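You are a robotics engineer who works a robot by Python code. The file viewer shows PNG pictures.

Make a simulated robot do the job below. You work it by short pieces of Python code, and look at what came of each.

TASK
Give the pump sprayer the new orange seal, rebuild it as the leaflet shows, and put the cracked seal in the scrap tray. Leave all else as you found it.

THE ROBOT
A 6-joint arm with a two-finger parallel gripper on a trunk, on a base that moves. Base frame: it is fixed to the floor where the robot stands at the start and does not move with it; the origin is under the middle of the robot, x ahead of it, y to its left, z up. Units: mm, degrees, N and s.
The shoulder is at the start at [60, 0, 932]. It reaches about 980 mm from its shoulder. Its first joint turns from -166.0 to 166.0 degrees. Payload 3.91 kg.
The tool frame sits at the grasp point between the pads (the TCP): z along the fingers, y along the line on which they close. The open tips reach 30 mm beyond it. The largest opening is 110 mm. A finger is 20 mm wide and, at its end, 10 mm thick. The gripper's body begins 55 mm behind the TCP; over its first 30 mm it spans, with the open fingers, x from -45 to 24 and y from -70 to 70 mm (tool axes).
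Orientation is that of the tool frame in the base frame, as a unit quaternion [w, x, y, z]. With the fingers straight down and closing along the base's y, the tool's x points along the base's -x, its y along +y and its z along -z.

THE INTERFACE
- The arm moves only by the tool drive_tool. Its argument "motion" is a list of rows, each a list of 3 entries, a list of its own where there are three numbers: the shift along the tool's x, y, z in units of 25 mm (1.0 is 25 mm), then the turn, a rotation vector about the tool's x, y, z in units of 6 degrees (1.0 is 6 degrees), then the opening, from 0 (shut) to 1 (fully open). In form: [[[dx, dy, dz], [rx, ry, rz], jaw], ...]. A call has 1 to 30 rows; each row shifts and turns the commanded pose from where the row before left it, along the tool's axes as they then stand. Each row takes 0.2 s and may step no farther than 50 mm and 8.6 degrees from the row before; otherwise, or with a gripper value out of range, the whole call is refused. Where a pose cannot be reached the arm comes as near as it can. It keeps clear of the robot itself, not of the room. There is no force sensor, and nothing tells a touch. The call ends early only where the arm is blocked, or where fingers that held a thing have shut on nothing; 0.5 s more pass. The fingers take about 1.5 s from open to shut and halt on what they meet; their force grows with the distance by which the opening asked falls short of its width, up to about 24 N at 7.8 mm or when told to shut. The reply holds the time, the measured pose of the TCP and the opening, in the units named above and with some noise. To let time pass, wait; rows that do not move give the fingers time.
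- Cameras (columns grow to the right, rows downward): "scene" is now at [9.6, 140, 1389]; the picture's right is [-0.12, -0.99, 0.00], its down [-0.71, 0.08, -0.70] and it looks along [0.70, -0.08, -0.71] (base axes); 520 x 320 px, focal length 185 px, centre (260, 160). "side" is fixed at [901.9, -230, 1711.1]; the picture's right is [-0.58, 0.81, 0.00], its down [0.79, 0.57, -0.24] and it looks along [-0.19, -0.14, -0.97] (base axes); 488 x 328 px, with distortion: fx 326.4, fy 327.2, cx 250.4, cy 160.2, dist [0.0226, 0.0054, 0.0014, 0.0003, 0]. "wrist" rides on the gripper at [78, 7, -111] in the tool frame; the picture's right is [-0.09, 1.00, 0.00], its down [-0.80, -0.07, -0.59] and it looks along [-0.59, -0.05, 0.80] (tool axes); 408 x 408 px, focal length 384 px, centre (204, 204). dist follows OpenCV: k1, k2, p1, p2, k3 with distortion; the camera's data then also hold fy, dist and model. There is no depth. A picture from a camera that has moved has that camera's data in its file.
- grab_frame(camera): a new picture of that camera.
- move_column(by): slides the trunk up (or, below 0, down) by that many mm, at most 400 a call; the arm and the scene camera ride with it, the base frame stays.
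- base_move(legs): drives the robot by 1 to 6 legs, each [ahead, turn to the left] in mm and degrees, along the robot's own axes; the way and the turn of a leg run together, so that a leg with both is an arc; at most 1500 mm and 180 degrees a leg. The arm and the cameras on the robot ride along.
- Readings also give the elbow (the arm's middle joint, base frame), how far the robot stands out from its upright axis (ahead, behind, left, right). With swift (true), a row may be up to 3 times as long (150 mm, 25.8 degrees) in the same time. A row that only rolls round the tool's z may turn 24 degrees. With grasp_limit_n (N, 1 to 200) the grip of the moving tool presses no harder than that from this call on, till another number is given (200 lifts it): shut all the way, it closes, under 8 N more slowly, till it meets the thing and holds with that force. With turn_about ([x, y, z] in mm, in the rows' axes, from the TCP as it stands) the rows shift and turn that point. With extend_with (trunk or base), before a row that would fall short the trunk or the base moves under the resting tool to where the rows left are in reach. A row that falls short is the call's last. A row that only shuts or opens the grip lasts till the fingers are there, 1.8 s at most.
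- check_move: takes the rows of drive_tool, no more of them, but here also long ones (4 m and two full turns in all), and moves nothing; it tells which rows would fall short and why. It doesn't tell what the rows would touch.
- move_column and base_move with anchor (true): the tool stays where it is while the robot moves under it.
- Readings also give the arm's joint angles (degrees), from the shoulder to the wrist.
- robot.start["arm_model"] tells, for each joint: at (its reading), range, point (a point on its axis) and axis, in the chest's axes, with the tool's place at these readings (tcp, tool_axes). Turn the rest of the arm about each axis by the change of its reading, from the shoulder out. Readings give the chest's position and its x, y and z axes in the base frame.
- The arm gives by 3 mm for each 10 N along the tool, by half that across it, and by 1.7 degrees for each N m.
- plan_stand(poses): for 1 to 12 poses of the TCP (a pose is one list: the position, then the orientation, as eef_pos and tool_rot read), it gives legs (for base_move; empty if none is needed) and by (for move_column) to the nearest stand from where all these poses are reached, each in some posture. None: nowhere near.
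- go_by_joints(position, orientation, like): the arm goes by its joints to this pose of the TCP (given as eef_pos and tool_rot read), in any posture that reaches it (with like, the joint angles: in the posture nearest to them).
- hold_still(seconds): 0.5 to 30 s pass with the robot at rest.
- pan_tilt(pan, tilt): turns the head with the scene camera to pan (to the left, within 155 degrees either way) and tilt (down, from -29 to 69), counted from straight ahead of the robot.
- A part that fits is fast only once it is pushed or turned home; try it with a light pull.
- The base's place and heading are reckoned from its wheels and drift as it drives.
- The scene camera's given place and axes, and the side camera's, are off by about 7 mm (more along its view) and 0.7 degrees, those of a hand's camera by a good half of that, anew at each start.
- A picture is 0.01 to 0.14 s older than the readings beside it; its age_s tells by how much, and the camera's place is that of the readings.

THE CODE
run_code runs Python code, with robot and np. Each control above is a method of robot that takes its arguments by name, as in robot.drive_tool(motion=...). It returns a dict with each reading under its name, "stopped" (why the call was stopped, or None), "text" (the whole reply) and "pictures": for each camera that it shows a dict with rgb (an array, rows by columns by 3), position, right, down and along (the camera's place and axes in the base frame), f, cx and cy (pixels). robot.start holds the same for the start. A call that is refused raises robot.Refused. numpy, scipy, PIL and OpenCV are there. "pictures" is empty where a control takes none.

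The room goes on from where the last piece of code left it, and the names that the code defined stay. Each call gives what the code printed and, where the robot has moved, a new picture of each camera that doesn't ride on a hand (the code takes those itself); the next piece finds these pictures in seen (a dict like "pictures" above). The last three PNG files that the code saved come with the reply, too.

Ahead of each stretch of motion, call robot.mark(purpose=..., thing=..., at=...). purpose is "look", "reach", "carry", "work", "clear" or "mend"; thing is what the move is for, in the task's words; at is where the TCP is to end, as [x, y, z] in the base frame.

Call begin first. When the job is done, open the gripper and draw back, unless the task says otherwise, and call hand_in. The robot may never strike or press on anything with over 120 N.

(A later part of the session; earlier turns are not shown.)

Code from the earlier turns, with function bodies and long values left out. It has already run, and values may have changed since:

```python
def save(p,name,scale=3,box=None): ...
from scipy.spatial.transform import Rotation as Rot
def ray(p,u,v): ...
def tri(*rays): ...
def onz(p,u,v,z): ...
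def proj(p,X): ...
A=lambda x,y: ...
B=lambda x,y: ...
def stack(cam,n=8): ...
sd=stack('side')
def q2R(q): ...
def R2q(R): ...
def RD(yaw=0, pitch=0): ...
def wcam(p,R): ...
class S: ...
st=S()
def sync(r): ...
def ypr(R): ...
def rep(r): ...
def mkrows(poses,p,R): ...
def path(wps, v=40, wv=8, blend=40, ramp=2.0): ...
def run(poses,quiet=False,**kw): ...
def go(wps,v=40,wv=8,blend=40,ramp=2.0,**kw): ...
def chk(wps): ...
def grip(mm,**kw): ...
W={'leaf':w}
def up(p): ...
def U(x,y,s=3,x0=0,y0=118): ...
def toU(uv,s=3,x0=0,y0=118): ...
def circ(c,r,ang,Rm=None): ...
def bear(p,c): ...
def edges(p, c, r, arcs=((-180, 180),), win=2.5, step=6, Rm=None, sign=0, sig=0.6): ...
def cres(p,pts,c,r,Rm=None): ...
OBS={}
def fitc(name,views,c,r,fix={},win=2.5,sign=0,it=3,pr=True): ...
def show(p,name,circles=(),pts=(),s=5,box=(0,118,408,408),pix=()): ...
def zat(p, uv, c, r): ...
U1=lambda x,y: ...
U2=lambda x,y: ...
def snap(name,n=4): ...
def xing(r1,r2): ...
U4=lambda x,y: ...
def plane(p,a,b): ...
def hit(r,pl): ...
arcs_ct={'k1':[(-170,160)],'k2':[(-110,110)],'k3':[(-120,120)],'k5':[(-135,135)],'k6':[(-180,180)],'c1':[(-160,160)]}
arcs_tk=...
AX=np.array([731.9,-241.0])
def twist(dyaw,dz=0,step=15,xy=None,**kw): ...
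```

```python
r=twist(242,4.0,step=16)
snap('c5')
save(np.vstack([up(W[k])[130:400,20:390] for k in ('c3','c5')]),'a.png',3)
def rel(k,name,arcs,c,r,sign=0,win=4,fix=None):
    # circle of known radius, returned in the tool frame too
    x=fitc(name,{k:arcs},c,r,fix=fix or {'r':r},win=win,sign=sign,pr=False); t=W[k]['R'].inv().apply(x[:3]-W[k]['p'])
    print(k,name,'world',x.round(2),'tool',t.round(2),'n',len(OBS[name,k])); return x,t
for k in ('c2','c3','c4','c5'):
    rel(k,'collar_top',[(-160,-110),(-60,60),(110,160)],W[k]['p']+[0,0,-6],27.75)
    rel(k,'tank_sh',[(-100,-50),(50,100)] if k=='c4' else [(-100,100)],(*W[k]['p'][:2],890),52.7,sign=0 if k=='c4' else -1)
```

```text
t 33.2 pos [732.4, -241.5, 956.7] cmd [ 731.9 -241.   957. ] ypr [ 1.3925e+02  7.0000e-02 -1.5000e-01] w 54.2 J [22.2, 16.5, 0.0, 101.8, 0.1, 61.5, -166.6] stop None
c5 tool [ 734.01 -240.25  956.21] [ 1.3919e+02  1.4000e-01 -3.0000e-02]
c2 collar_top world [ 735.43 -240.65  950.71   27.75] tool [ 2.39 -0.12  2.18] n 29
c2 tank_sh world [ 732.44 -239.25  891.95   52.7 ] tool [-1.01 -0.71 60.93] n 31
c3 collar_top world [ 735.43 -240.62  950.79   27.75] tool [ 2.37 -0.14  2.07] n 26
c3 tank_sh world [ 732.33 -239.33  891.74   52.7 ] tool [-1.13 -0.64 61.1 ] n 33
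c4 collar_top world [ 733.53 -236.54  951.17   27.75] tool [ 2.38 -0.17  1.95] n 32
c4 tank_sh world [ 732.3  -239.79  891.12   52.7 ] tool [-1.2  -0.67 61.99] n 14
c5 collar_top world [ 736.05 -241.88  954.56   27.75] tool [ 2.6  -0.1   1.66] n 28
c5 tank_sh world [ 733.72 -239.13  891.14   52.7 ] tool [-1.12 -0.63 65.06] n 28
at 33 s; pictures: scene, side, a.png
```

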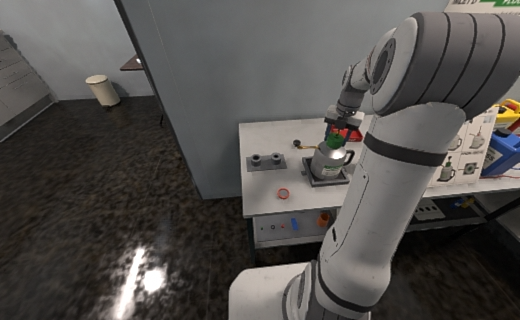

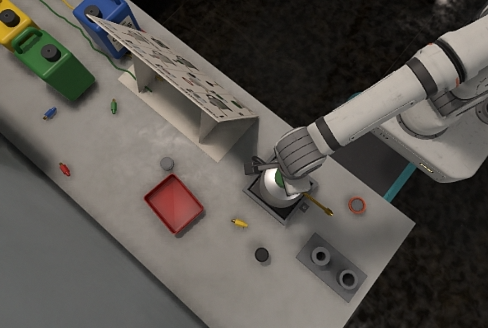

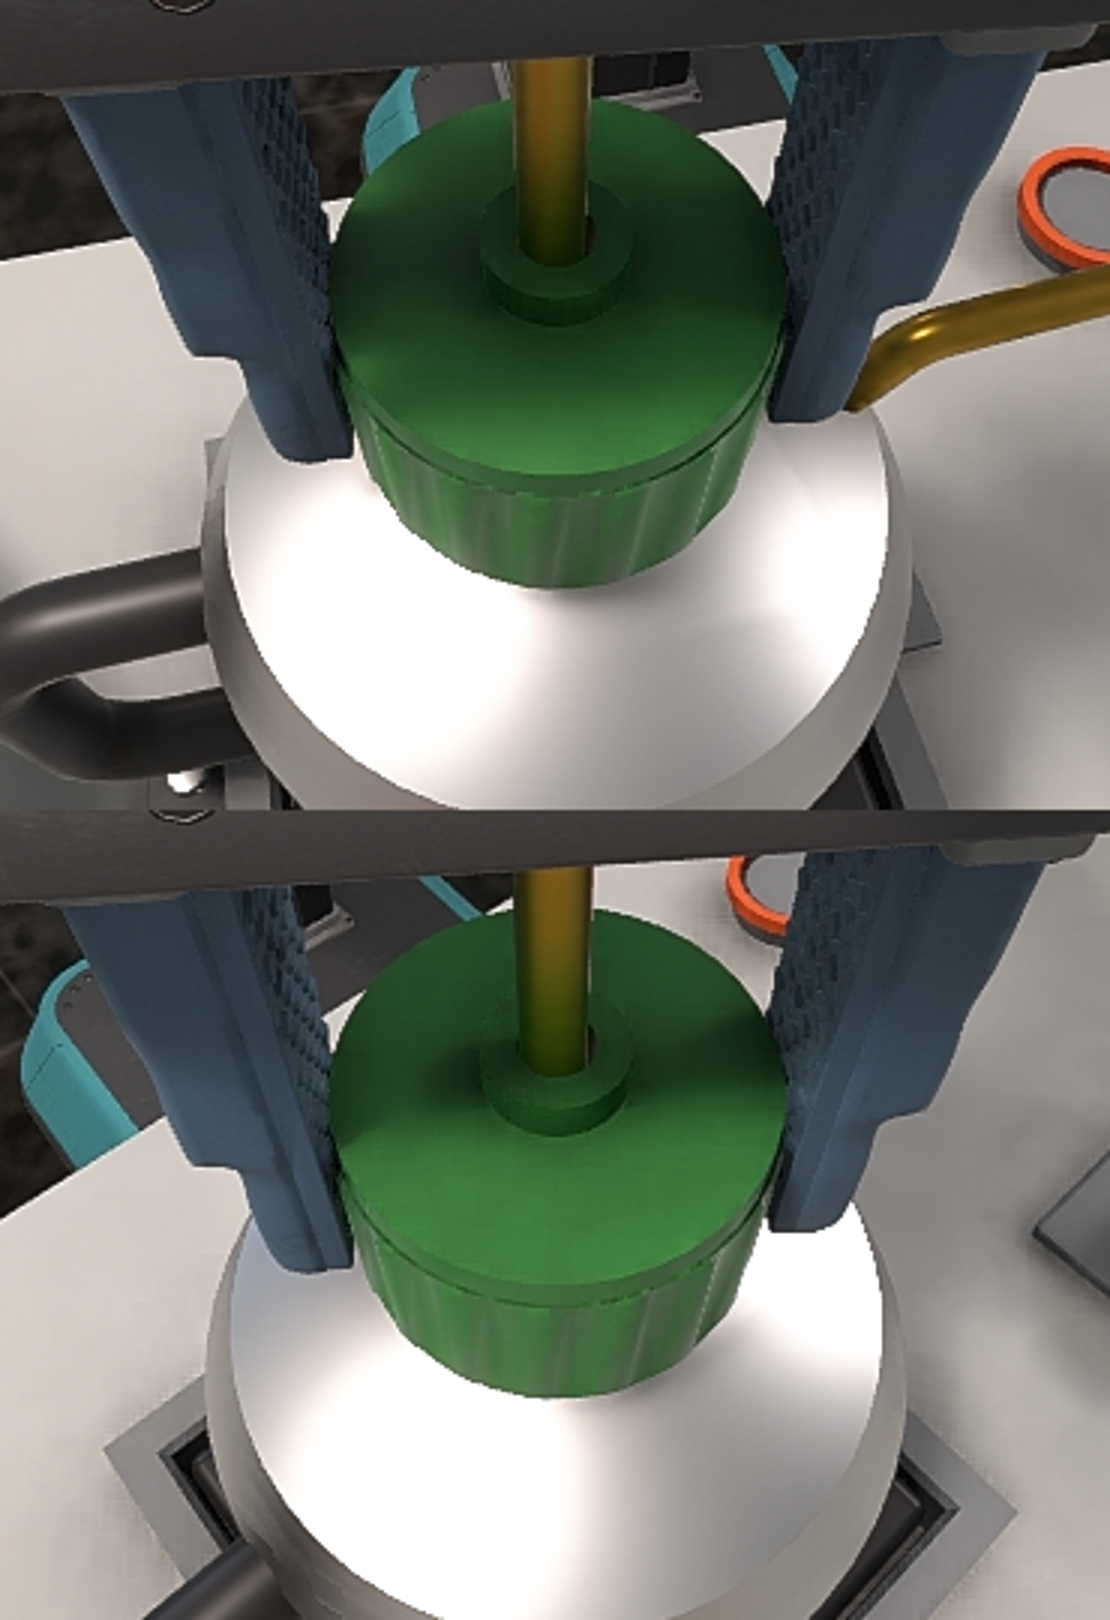

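```python
r=go([((*AX,962),)],v=2.5,ramp=0)
snap('c6')
for k in ('c6',):
    rel(k,'collar_top',[(-160,-110),(-60,60),(110,160)],W[k]['p']+[0,0,-6],27.75)
    rel(k,'tank_sh',[(-100,100)],(*W[k]['p'][:2],891),52.7,sign=-1)
save(np.vstack([up(W[k])[130:400,20:390] for k in ('c5','c6')]),'a.png',3)
```

```text
t 34.0 pos [731.5, -241.2, 959.6] cmd [ 731.9 -241.   962. ] ypr [ 1.3904e+02 -4.0000e-02 -1.1000e-01] w 54.2 J [22.2, 16.4, 0.0, 101.5, 0.1, 62.0, -166.6] stop None
c6 tool [ 732.96 -240.13  957.45] [ 1.3912e+02  5.0000e-02 -1.2000e-01]
c6 collar_top world [ 734.65 -241.54  955.41   27.75] tool [ 2.2  -0.03  2.04] n 28
c6 tank_sh world [ 732.66 -238.84  892.48   52.7 ] tool [-1.12 -0.65 64.97] n 29
at 34 s; pictures: scene, side, a.png
```

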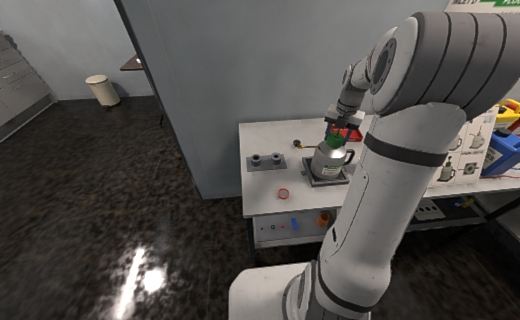

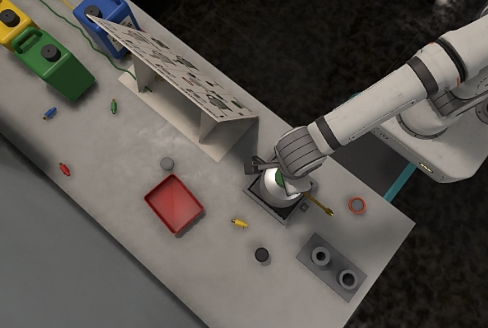

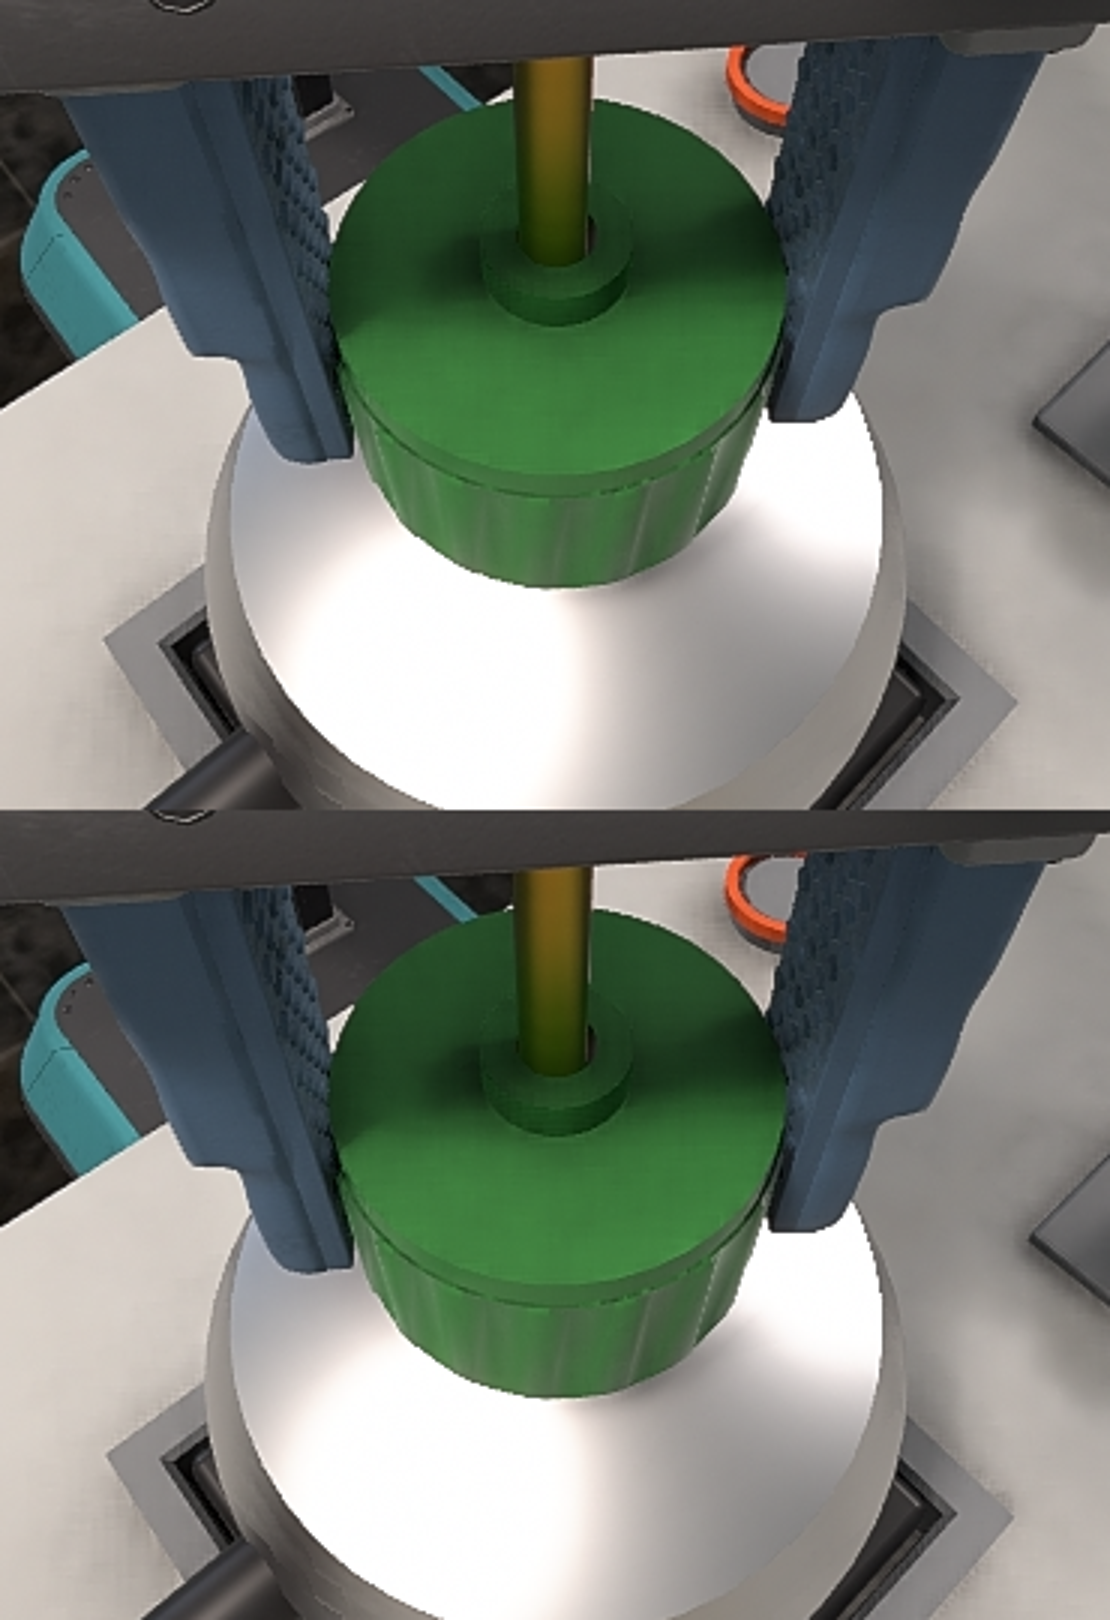

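```python
r=go([((*AX,956),)],v=3,ramp=0)
r=grip(67)
r=twist(-240,0,step=23)
snap('c7')
r=grip(0)
snap('c8')
for k in ('c7','c8'):
    rel(k,'collar_top',[(-160,-110),(-60,60),(110,160)],W[k]['p']+[0,0,-6],27.75)
    rel(k,'tank_sh',[(-100,-40),(40,100)],(*W[k]['p'][:2],891),52.7)
save(np.vstack([up(W[k])[130:400,20:390] for k in ('c7','c8')]),'a.png',3)
```

```text
t 34.6 pos [733.9, -241.8, 955.9] cmd [ 731.9 -241.   956. ] ypr [ 1.3904e+02  7.0000e-02 -1.5000e-01] w 54.2 J [22.2, 16.7, 0.0, 101.7, 0.1, 61.5, -166.5] stop None
t 35.3 pos [731.8, -241.7, 956.9] cmd [ 731.9 -241.   956. ] ypr [ 1.3904e+02  7.0000e-02 -1.5000e-01] w 67.5 J [22.2, 16.5, 0.0, 101.7, 0.1, 61.6, -166.5] stop None
t 38.2 pos [731.5, -241.7, 957.0] cmd [ 731.9 -241.   956. ] ypr [-101.2    0.     0. ] w 67.5 J [22.3, 16.6, 0.0, 101.6, 0.1, 61.8, 73.6] stop None
c7 tool [ 732.52 -241.08  957.49] [-1.0109e+02  2.2000e-01  1.0000e-01]
t 39.8 pos [731.8, -241.8, 956.7] cmd [ 731.9 -241.   956. ] ypr [-1.0112e+02  9.0000e-02  7.0000e-02] w 54.4 J [22.3, 16.7, 0.0, 101.5, 0.1, 61.9, 73.6] stop None
c8 tool [ 732.95 -241.19  957.2 ] [-1.0102e+02  2.2000e-01  6.0000e-02]
c7 collar_top world [ 732.39 -240.53  951.23   27.75] tool [ 0.49 -0.25  6.26] n 37
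c7 tank_sh world [ 732.38 -240.46  891.91   52.7 ] tool [ 0.33 -0.37 65.58] n 18
c8 collar_top world [ 732.54 -240.62  951.06   27.75] tool [ 0.45 -0.52  6.14] n 38
c8 tank_sh world [ 732.49 -240.54  891.98   52.7 ] tool [ 0.31 -0.65 65.21] n 19
at 40 s; pictures: scene, side, a.png
```

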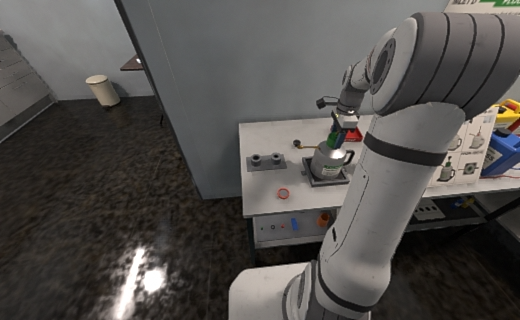

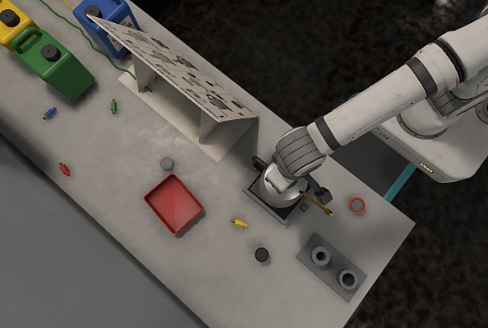

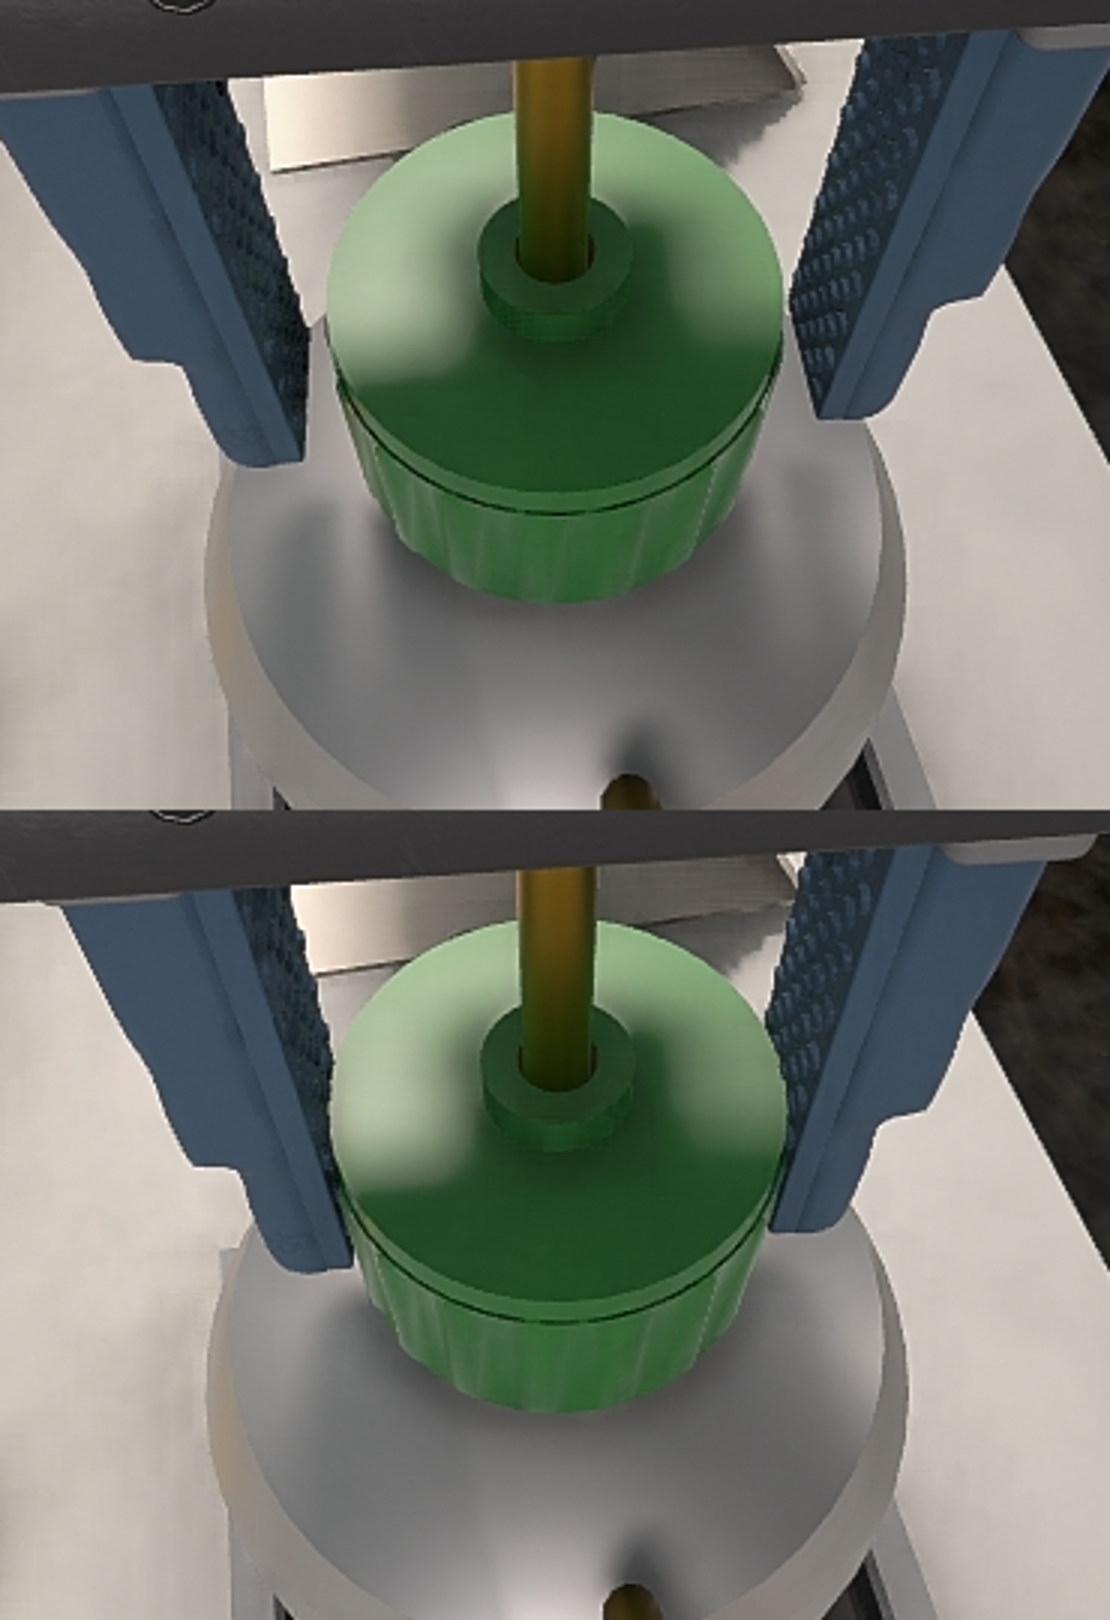

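```python
r=twist(130,4.0,step=16)
snap('c9')
for k in ('c9',):
    rel(k,'collar_top',[(-160,-110),(-60,60),(110,160)],W[k]['p']+[0,0,-6],27.75)
    rel(k,'tank_sh',[(-100,100)],(*W[k]['p'][:2],891),52.7,sign=-1)
save(np.vstack([up(W[k])[130:400,20:390] for k in ('c8','c9')]),'a.png',3)
```

```text
t 42.2 pos [731.9, -240.9, 958.1] cmd [ 731.9 -241.   960. ] ypr [29.07  0.    0.  ] w 54.4 J [22.2, 16.5, 0.0, 101.5, 0.1, 62.0, -56.6] stop None
c9 tool [ 732.49 -242.42  958.67] [2.919e+01 2.000e-02 3.000e-02]
c9 collar_top world [ 732.27 -243.12  952.55   27.75] tool [ 0.54 -0.5   6.12] n 36
c9 tank_sh world [ 732.4  -243.26  891.18   52.7 ] tool [ 0.47 -0.73 67.49] n 24
at 42 s; pictures: scene, side, a.png
```

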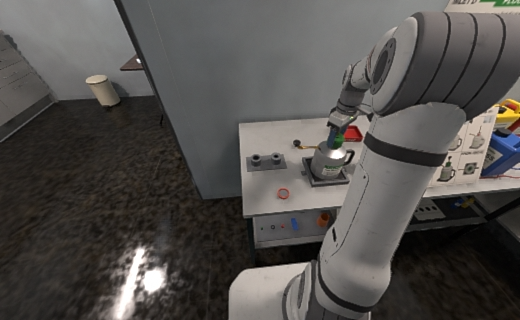

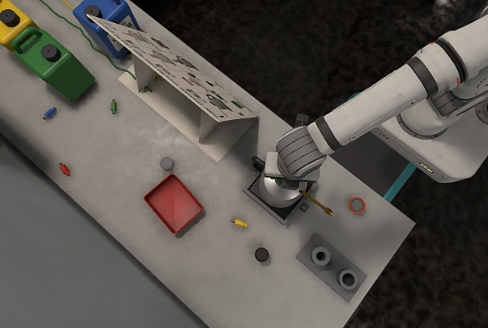

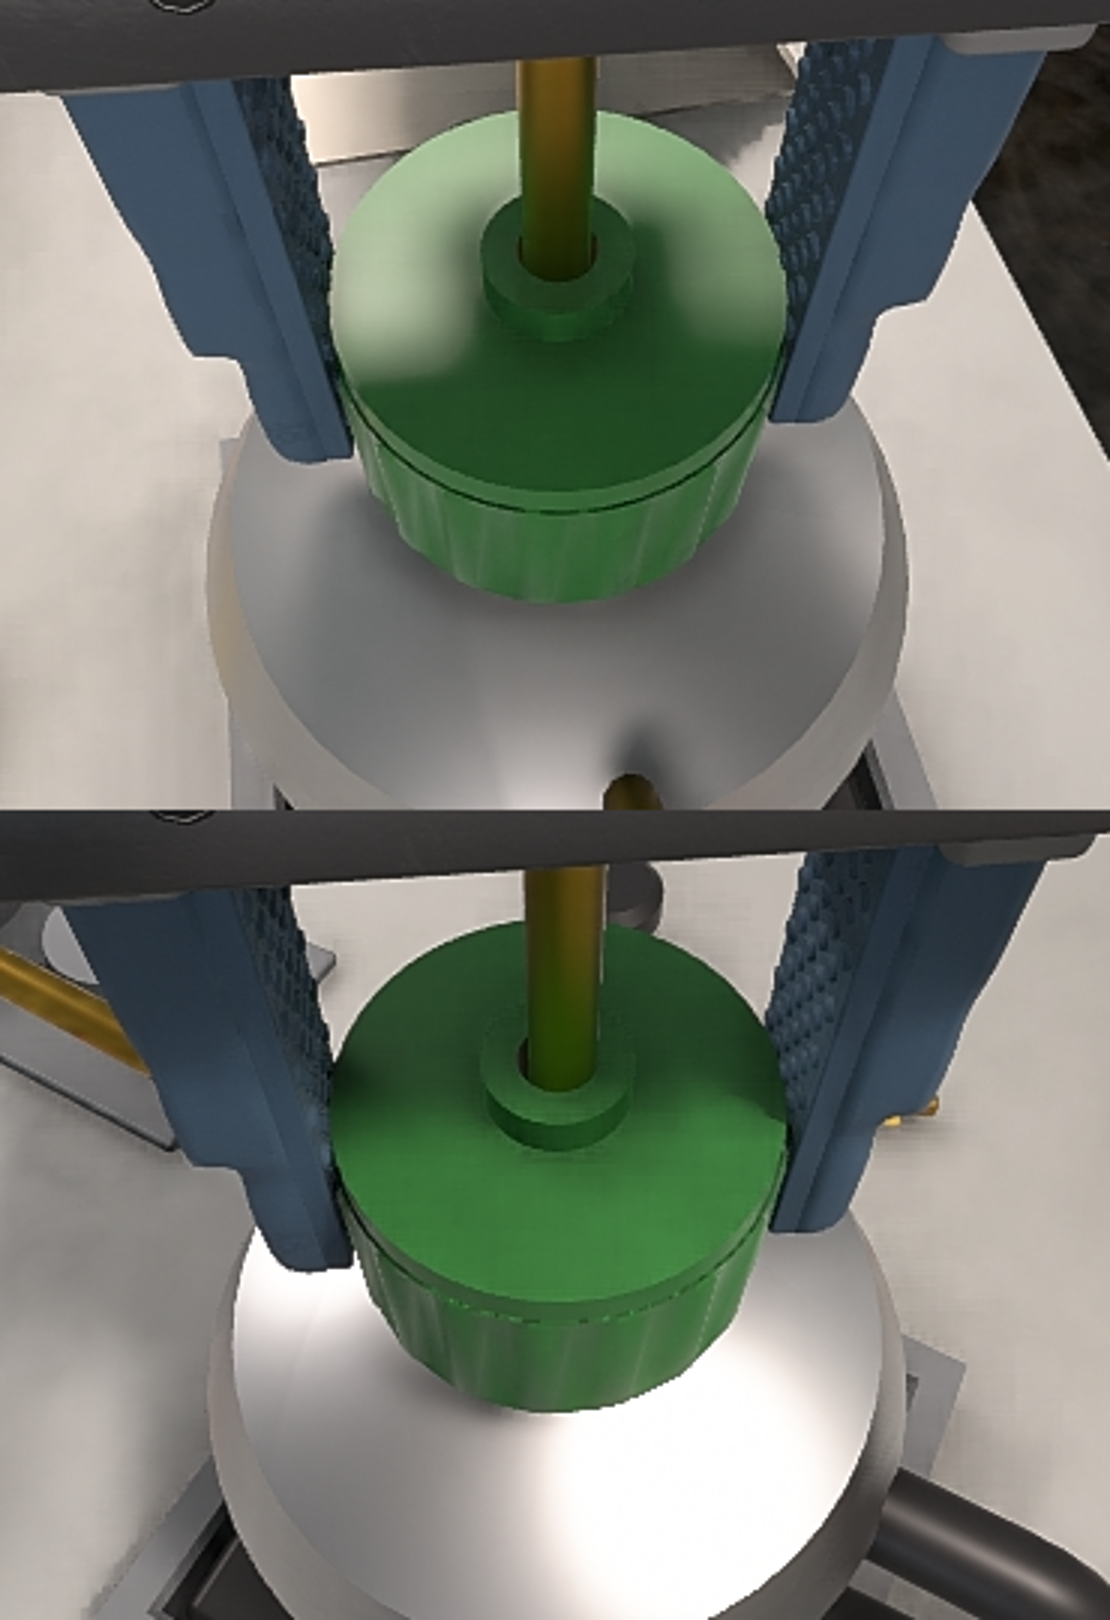

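```python
r=twist(111,1.7,step=16)
snap('c10')
for k in ('c10',):
    rel(k,'collar_top',[(-160,-110),(-60,60),(110,160)],W[k]['p']+[0,0,-6],27.75)
    rel(k,'tank_sh',[(-100,100)],(*W[k]['p'][:2],891),52.7,sign=-1)
save(np.vstack([up(W[k])[130:400,20:390] for k in ('c10',)]),'a.png',3)
```

```text
t 44.2 pos [732.1, -240.6, 960.4] cmd [ 731.9 -241.   961.7] ypr [139.87  -0.18   0.19] w 54.4 J [22.1, 16.5, 0.0, 101.3, -0.2, 62.4, -167.0] stop None
c10 tool [ 732.86 -239.67  959.27] [139.96  -0.14   0.2 ]
c10 collar_top world [ 733.53 -239.7   953.23   27.75] tool [ 0.55 -0.43  6.03] n 36
c10 tank_sh world [ 733.38 -239.51  891.09   52.7 ] tool [ 0.47 -0.69 68.18] n 24
at 44 s; pictures: scene, side, a.png
```

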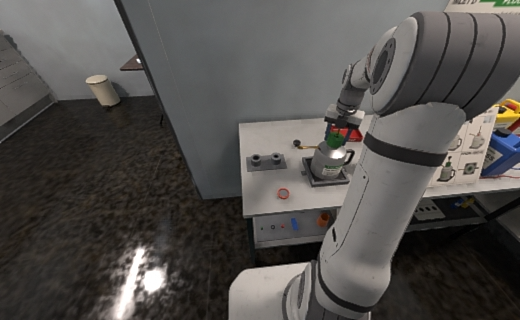

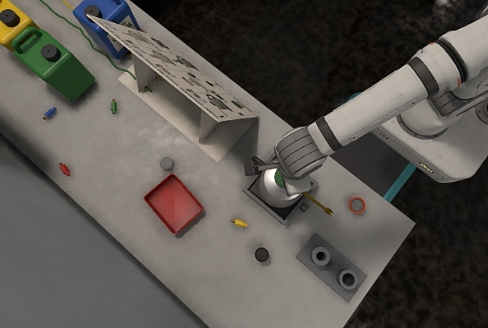

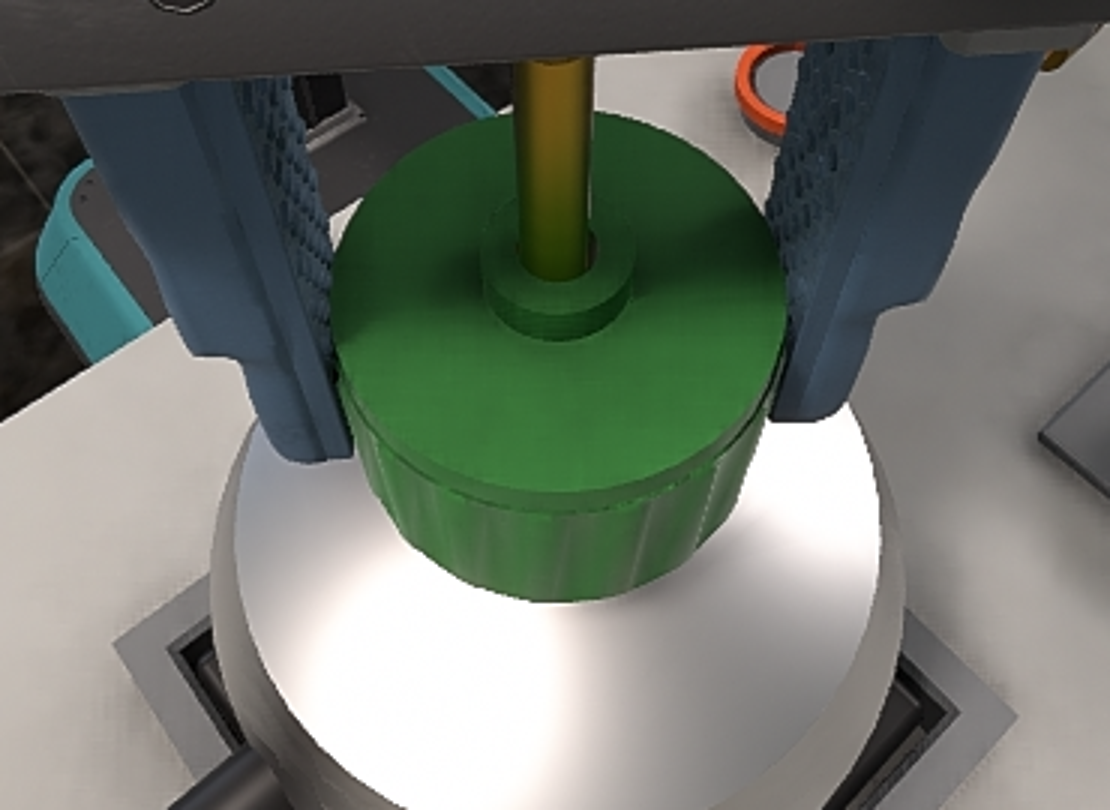

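```python
r=run([(np.array([*AX,959.]),st.R,0.0),(np.array([*AX,959.]),st.R,67/110)])
r=twist(-330,-1.5,step=23)
snap('c11')
r=grip(0)
snap('c12')
r=twist(180,4.7,step=16)
snap('c13')
for k in ('c11','c12','c13'):
    rel(k,'collar_top',[(-160,-110),(-60,60),(110,160)],W[k]['p']+[0,0,-5],27.75)
    rel(k,'tank_sh',[(-100,100)],(*W[k]['p'][:2],891),52.7,sign=-1)
save(np.vstack([up(W[k])[130:400,20:390] for k in ('c12','c13')]),'a.png',3)
```

```text
t 45.2 pos [732.0, -240.5, 960.1] cmd [ 731.9 -241.   959. ] ypr [ 1.3965e+02  3.6000e-01 -1.0000e-02] w 67.0 J [22.1, 16.3, 0.0, 101.6, 0.0, 61.8, -167.1] stop None
t 49.6 pos [729.3, -242.1, 957.8] cmd [ 731.9 -241.   957.5] ypr [ 1.7002e+02 -2.4000e-01 -9.0000e-02] w 67.0 J [22.3, 16.5, 0.0, 101.5, 0.0, 62.1, 162.5] stop None
c11 tool [ 731.87 -241.52  959.4 ] [ 1.6998e+02 -1.5000e-01  0.0000e+00]
t 50.8 pos [731.6, -241.3, 957.7] cmd [ 731.9 -241.   957.5] ypr [ 1.7002e+02 -2.4000e-01 -9.0000e-02] w 53.8 J [22.2, 16.6, 0.0, 101.4, 0.0, 62.1, 162.6] stop None
c12 tool [ 732.32 -242.42  955.65] [ 1.6995e+02 -3.0000e-02 -5.0000e-02]
t 53.8 pos [730.4, -241.8, 964.5] cmd [ 731.9 -241.   962.2] ypr [-9.87 -0.35 -0.08] w 53.8 J [22.2, 16.1, 0.0, 101.4, 0.0, 62.3, -17.5] stop None
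c13 tool [ 732.76 -240.69  963.41] [-9.82 -0.29 -0.06]
c11 collar_top world [ 732.62 -240.98  954.7    27.75] tool [ 0.65 -0.66  4.7 ] n 35
c11 tank_sh world [ 732.67 -240.91  892.12   52.7 ] tool [ 0.86 -0.75 67.28] n 26
c12 collar_top world [ 732.33 -241.9   951.22   27.75] tool [-0.08 -0.51  4.43] n 36
c12 tank_sh world [ 732.55 -241.72  888.83   52.7 ] tool [ 0.15 -0.68 66.83] n 27
c13 collar_top world [ 732.78 -241.24  958.95   27.75] tool [-0.09 -0.54  4.46] n 37
c13 tank_sh world [ 733.2  -241.4   891.55   52.7 ] tool [-0.18 -0.55 71.87] n 26
at 54 s; pictures: scene, side, a.png
```

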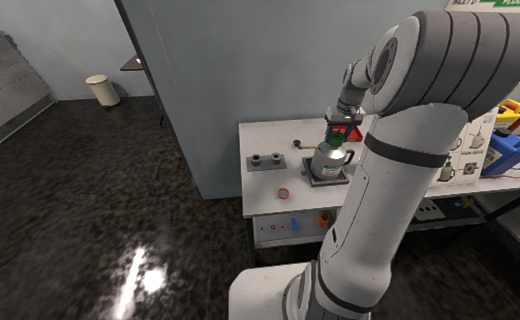

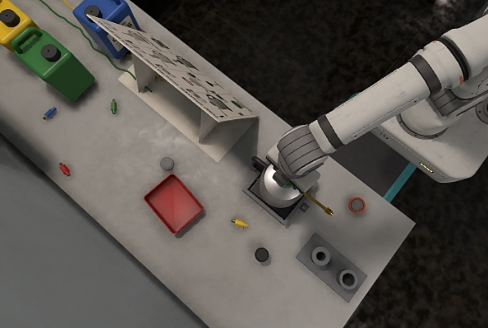

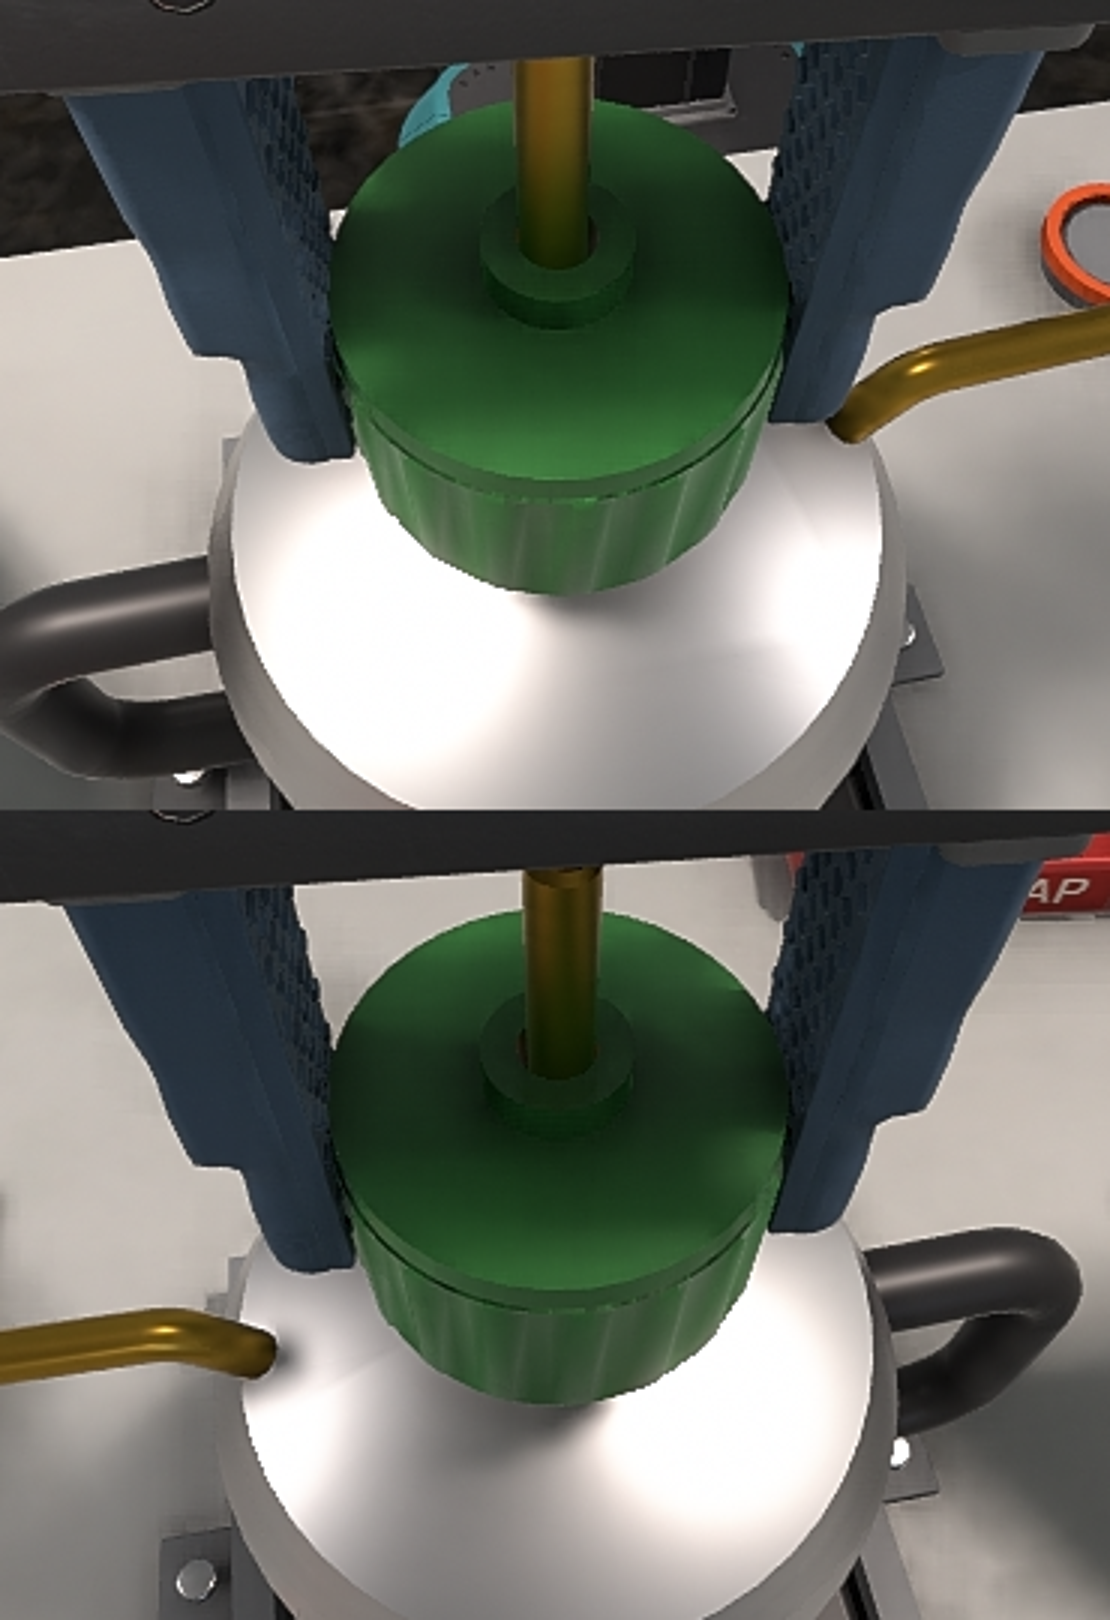

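```python
CP=np.array([738,25.])
robot.mark(purpose='carry',thing='collar of the pump sprayer',at=[*CP,796.5])
r=go([((*AX,985),None,None,10),((*AX,1065),None,None,22)],blend=0)
snap('c14')
show('c14','a.png',[(*AX,891.3,52.7)],s=3)
s=stack('scene',4); save(s,'b.png',8,(290,80,380,195))
```

```text
t 55.7 pos [731.4, -241.0, 1066.6] cmd [ 731.9 -241.  1065. ] ypr [-9.98 -0.24 -0.09] w 53.8 J [22.2, 12.4, 0.0, 89.9, 0.0, 77.4, -17.4] stop None
c14 tool [ 731.67 -241.09 1066.87] [-10.04  -0.19  -0.09]
at 56 s; pictures: scene, side, a.png, b.png
```

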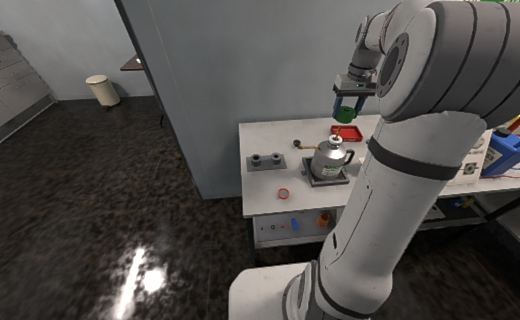

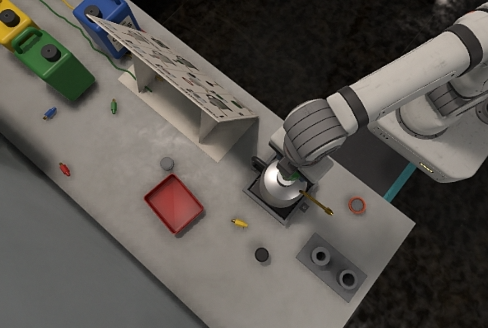

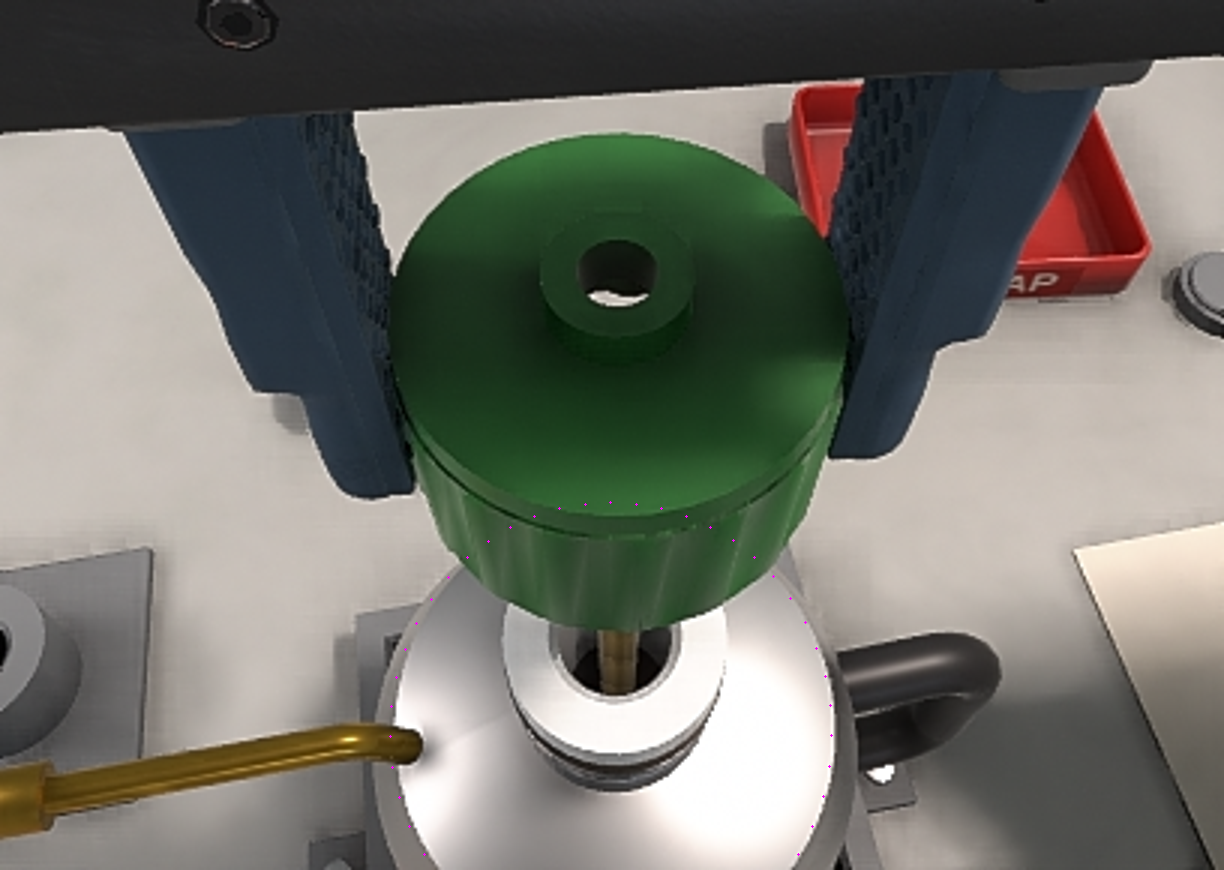

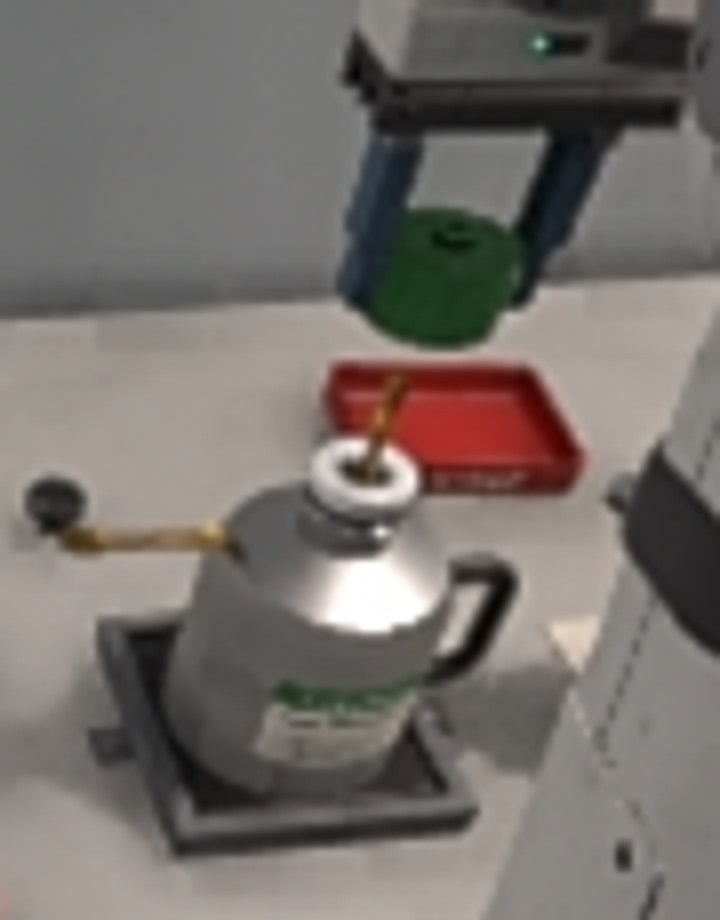

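```python
CP=np.array([722,38.])
print('seal',tri(ray(W['c1'],*U(1121,311)),ray(sd,*B(908,380))), onz(W['c1'],*U(1121,311),773))
chk([((*CP,1000),RD(-10)),((*CP,797),RD(-10))])
robot.mark(purpose='carry',thing='collar of the pump sprayer',at=[*CP,796.5])
r=go([((728,-130,1065),),((*CP,1010),),((*CP,808),),((*CP,795),None,None,6)],blend=70)
snap('c15'); show('c15','a.png',s=2.5)
```

```text
seal (array([651.9, -39. , 778.7]), [4.6, 4.6]) [653.8 -33.9 773. ]
every row is in reach
t 59.1 pos [722.1, 38.6, 795.7] cmd [722.  38. 795.] ypr [-9.98 -0.24 -0.09] w 53.8 J [-12.2, 23.2, 0.0, 122.3, -0.2, 34.4, 17.2] stop None
c15 tool [724.4   38.13 796.07] [-9.97 -0.19 -0.07]
at 59 s; pictures: scene, side, a.png
```

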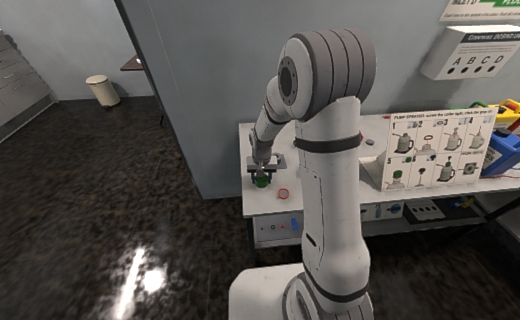

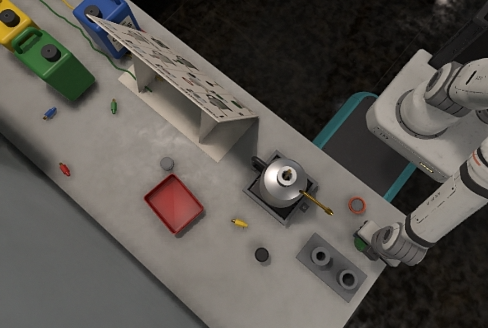

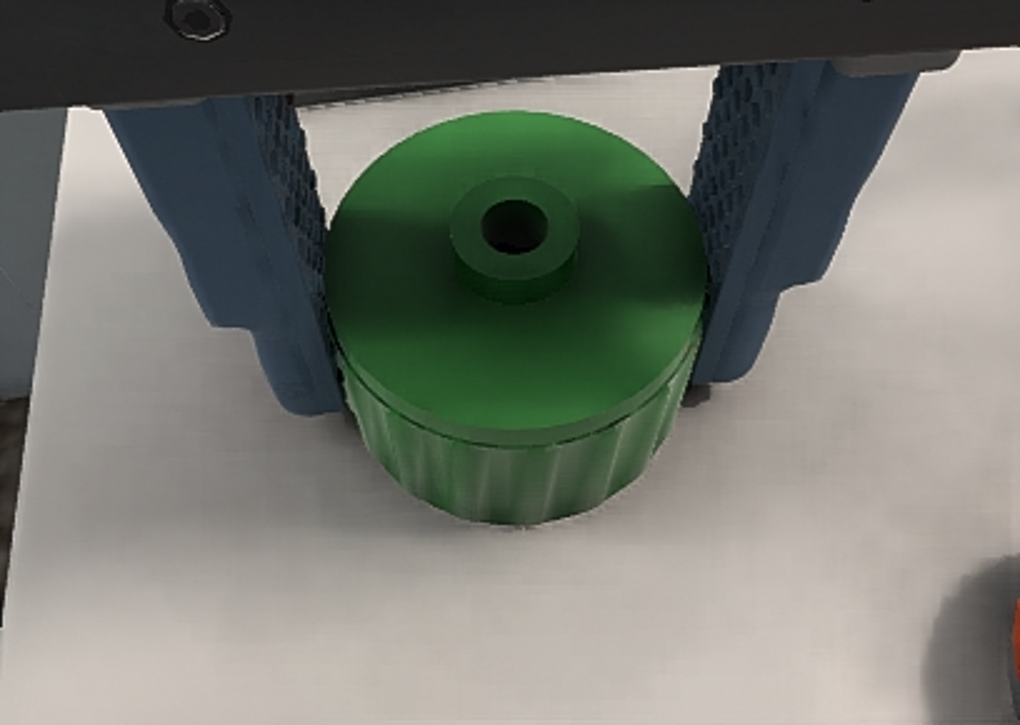

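```python
robot.mark(purpose='clear',thing='collar of the pump sprayer',at=[*CP,860])
r=run([(np.array([*CP,794.]),st.R,0.0),(np.array([*CP,794.]),st.R,74/110)])
snap('c16')
robot.mark(purpose='reach',thing='plunger of the pump sprayer',at=[*AX,1000])
r=go([((*CP,850),None,85),((740,5,905),None,90)],blend=25)
snap('r1'); show('r1','a.png',s=3); show('c16','b.png',s=2.5)
```

```text
t 60.0 pos [722.9, 38.8, 793.6] cmd [722.  38. 794.] ypr [-9.98 -0.24 -0.09] w 73.9 J [-12.2, 23.3, 0.0, 122.5, -0.2, 34.0, 17.3] stop None
c16 tool [723.92  38.61 792.51] [-10.05  -0.15  -0.04]
t 61.4 pos [740.5, 4.4, 905.1] cmd [740.   5. 905.] ypr [-9.98  0.12  0.1 ] w 90.1 J [-7.5, 14.1, 0.0, 114.1, 0.1, 51.9, 12.2] stop None
r1 tool [740.66   4.13 905.73] [-9.96  0.19  0.12]
at 61 s; pictures: scene, side, a.png, b.png
```

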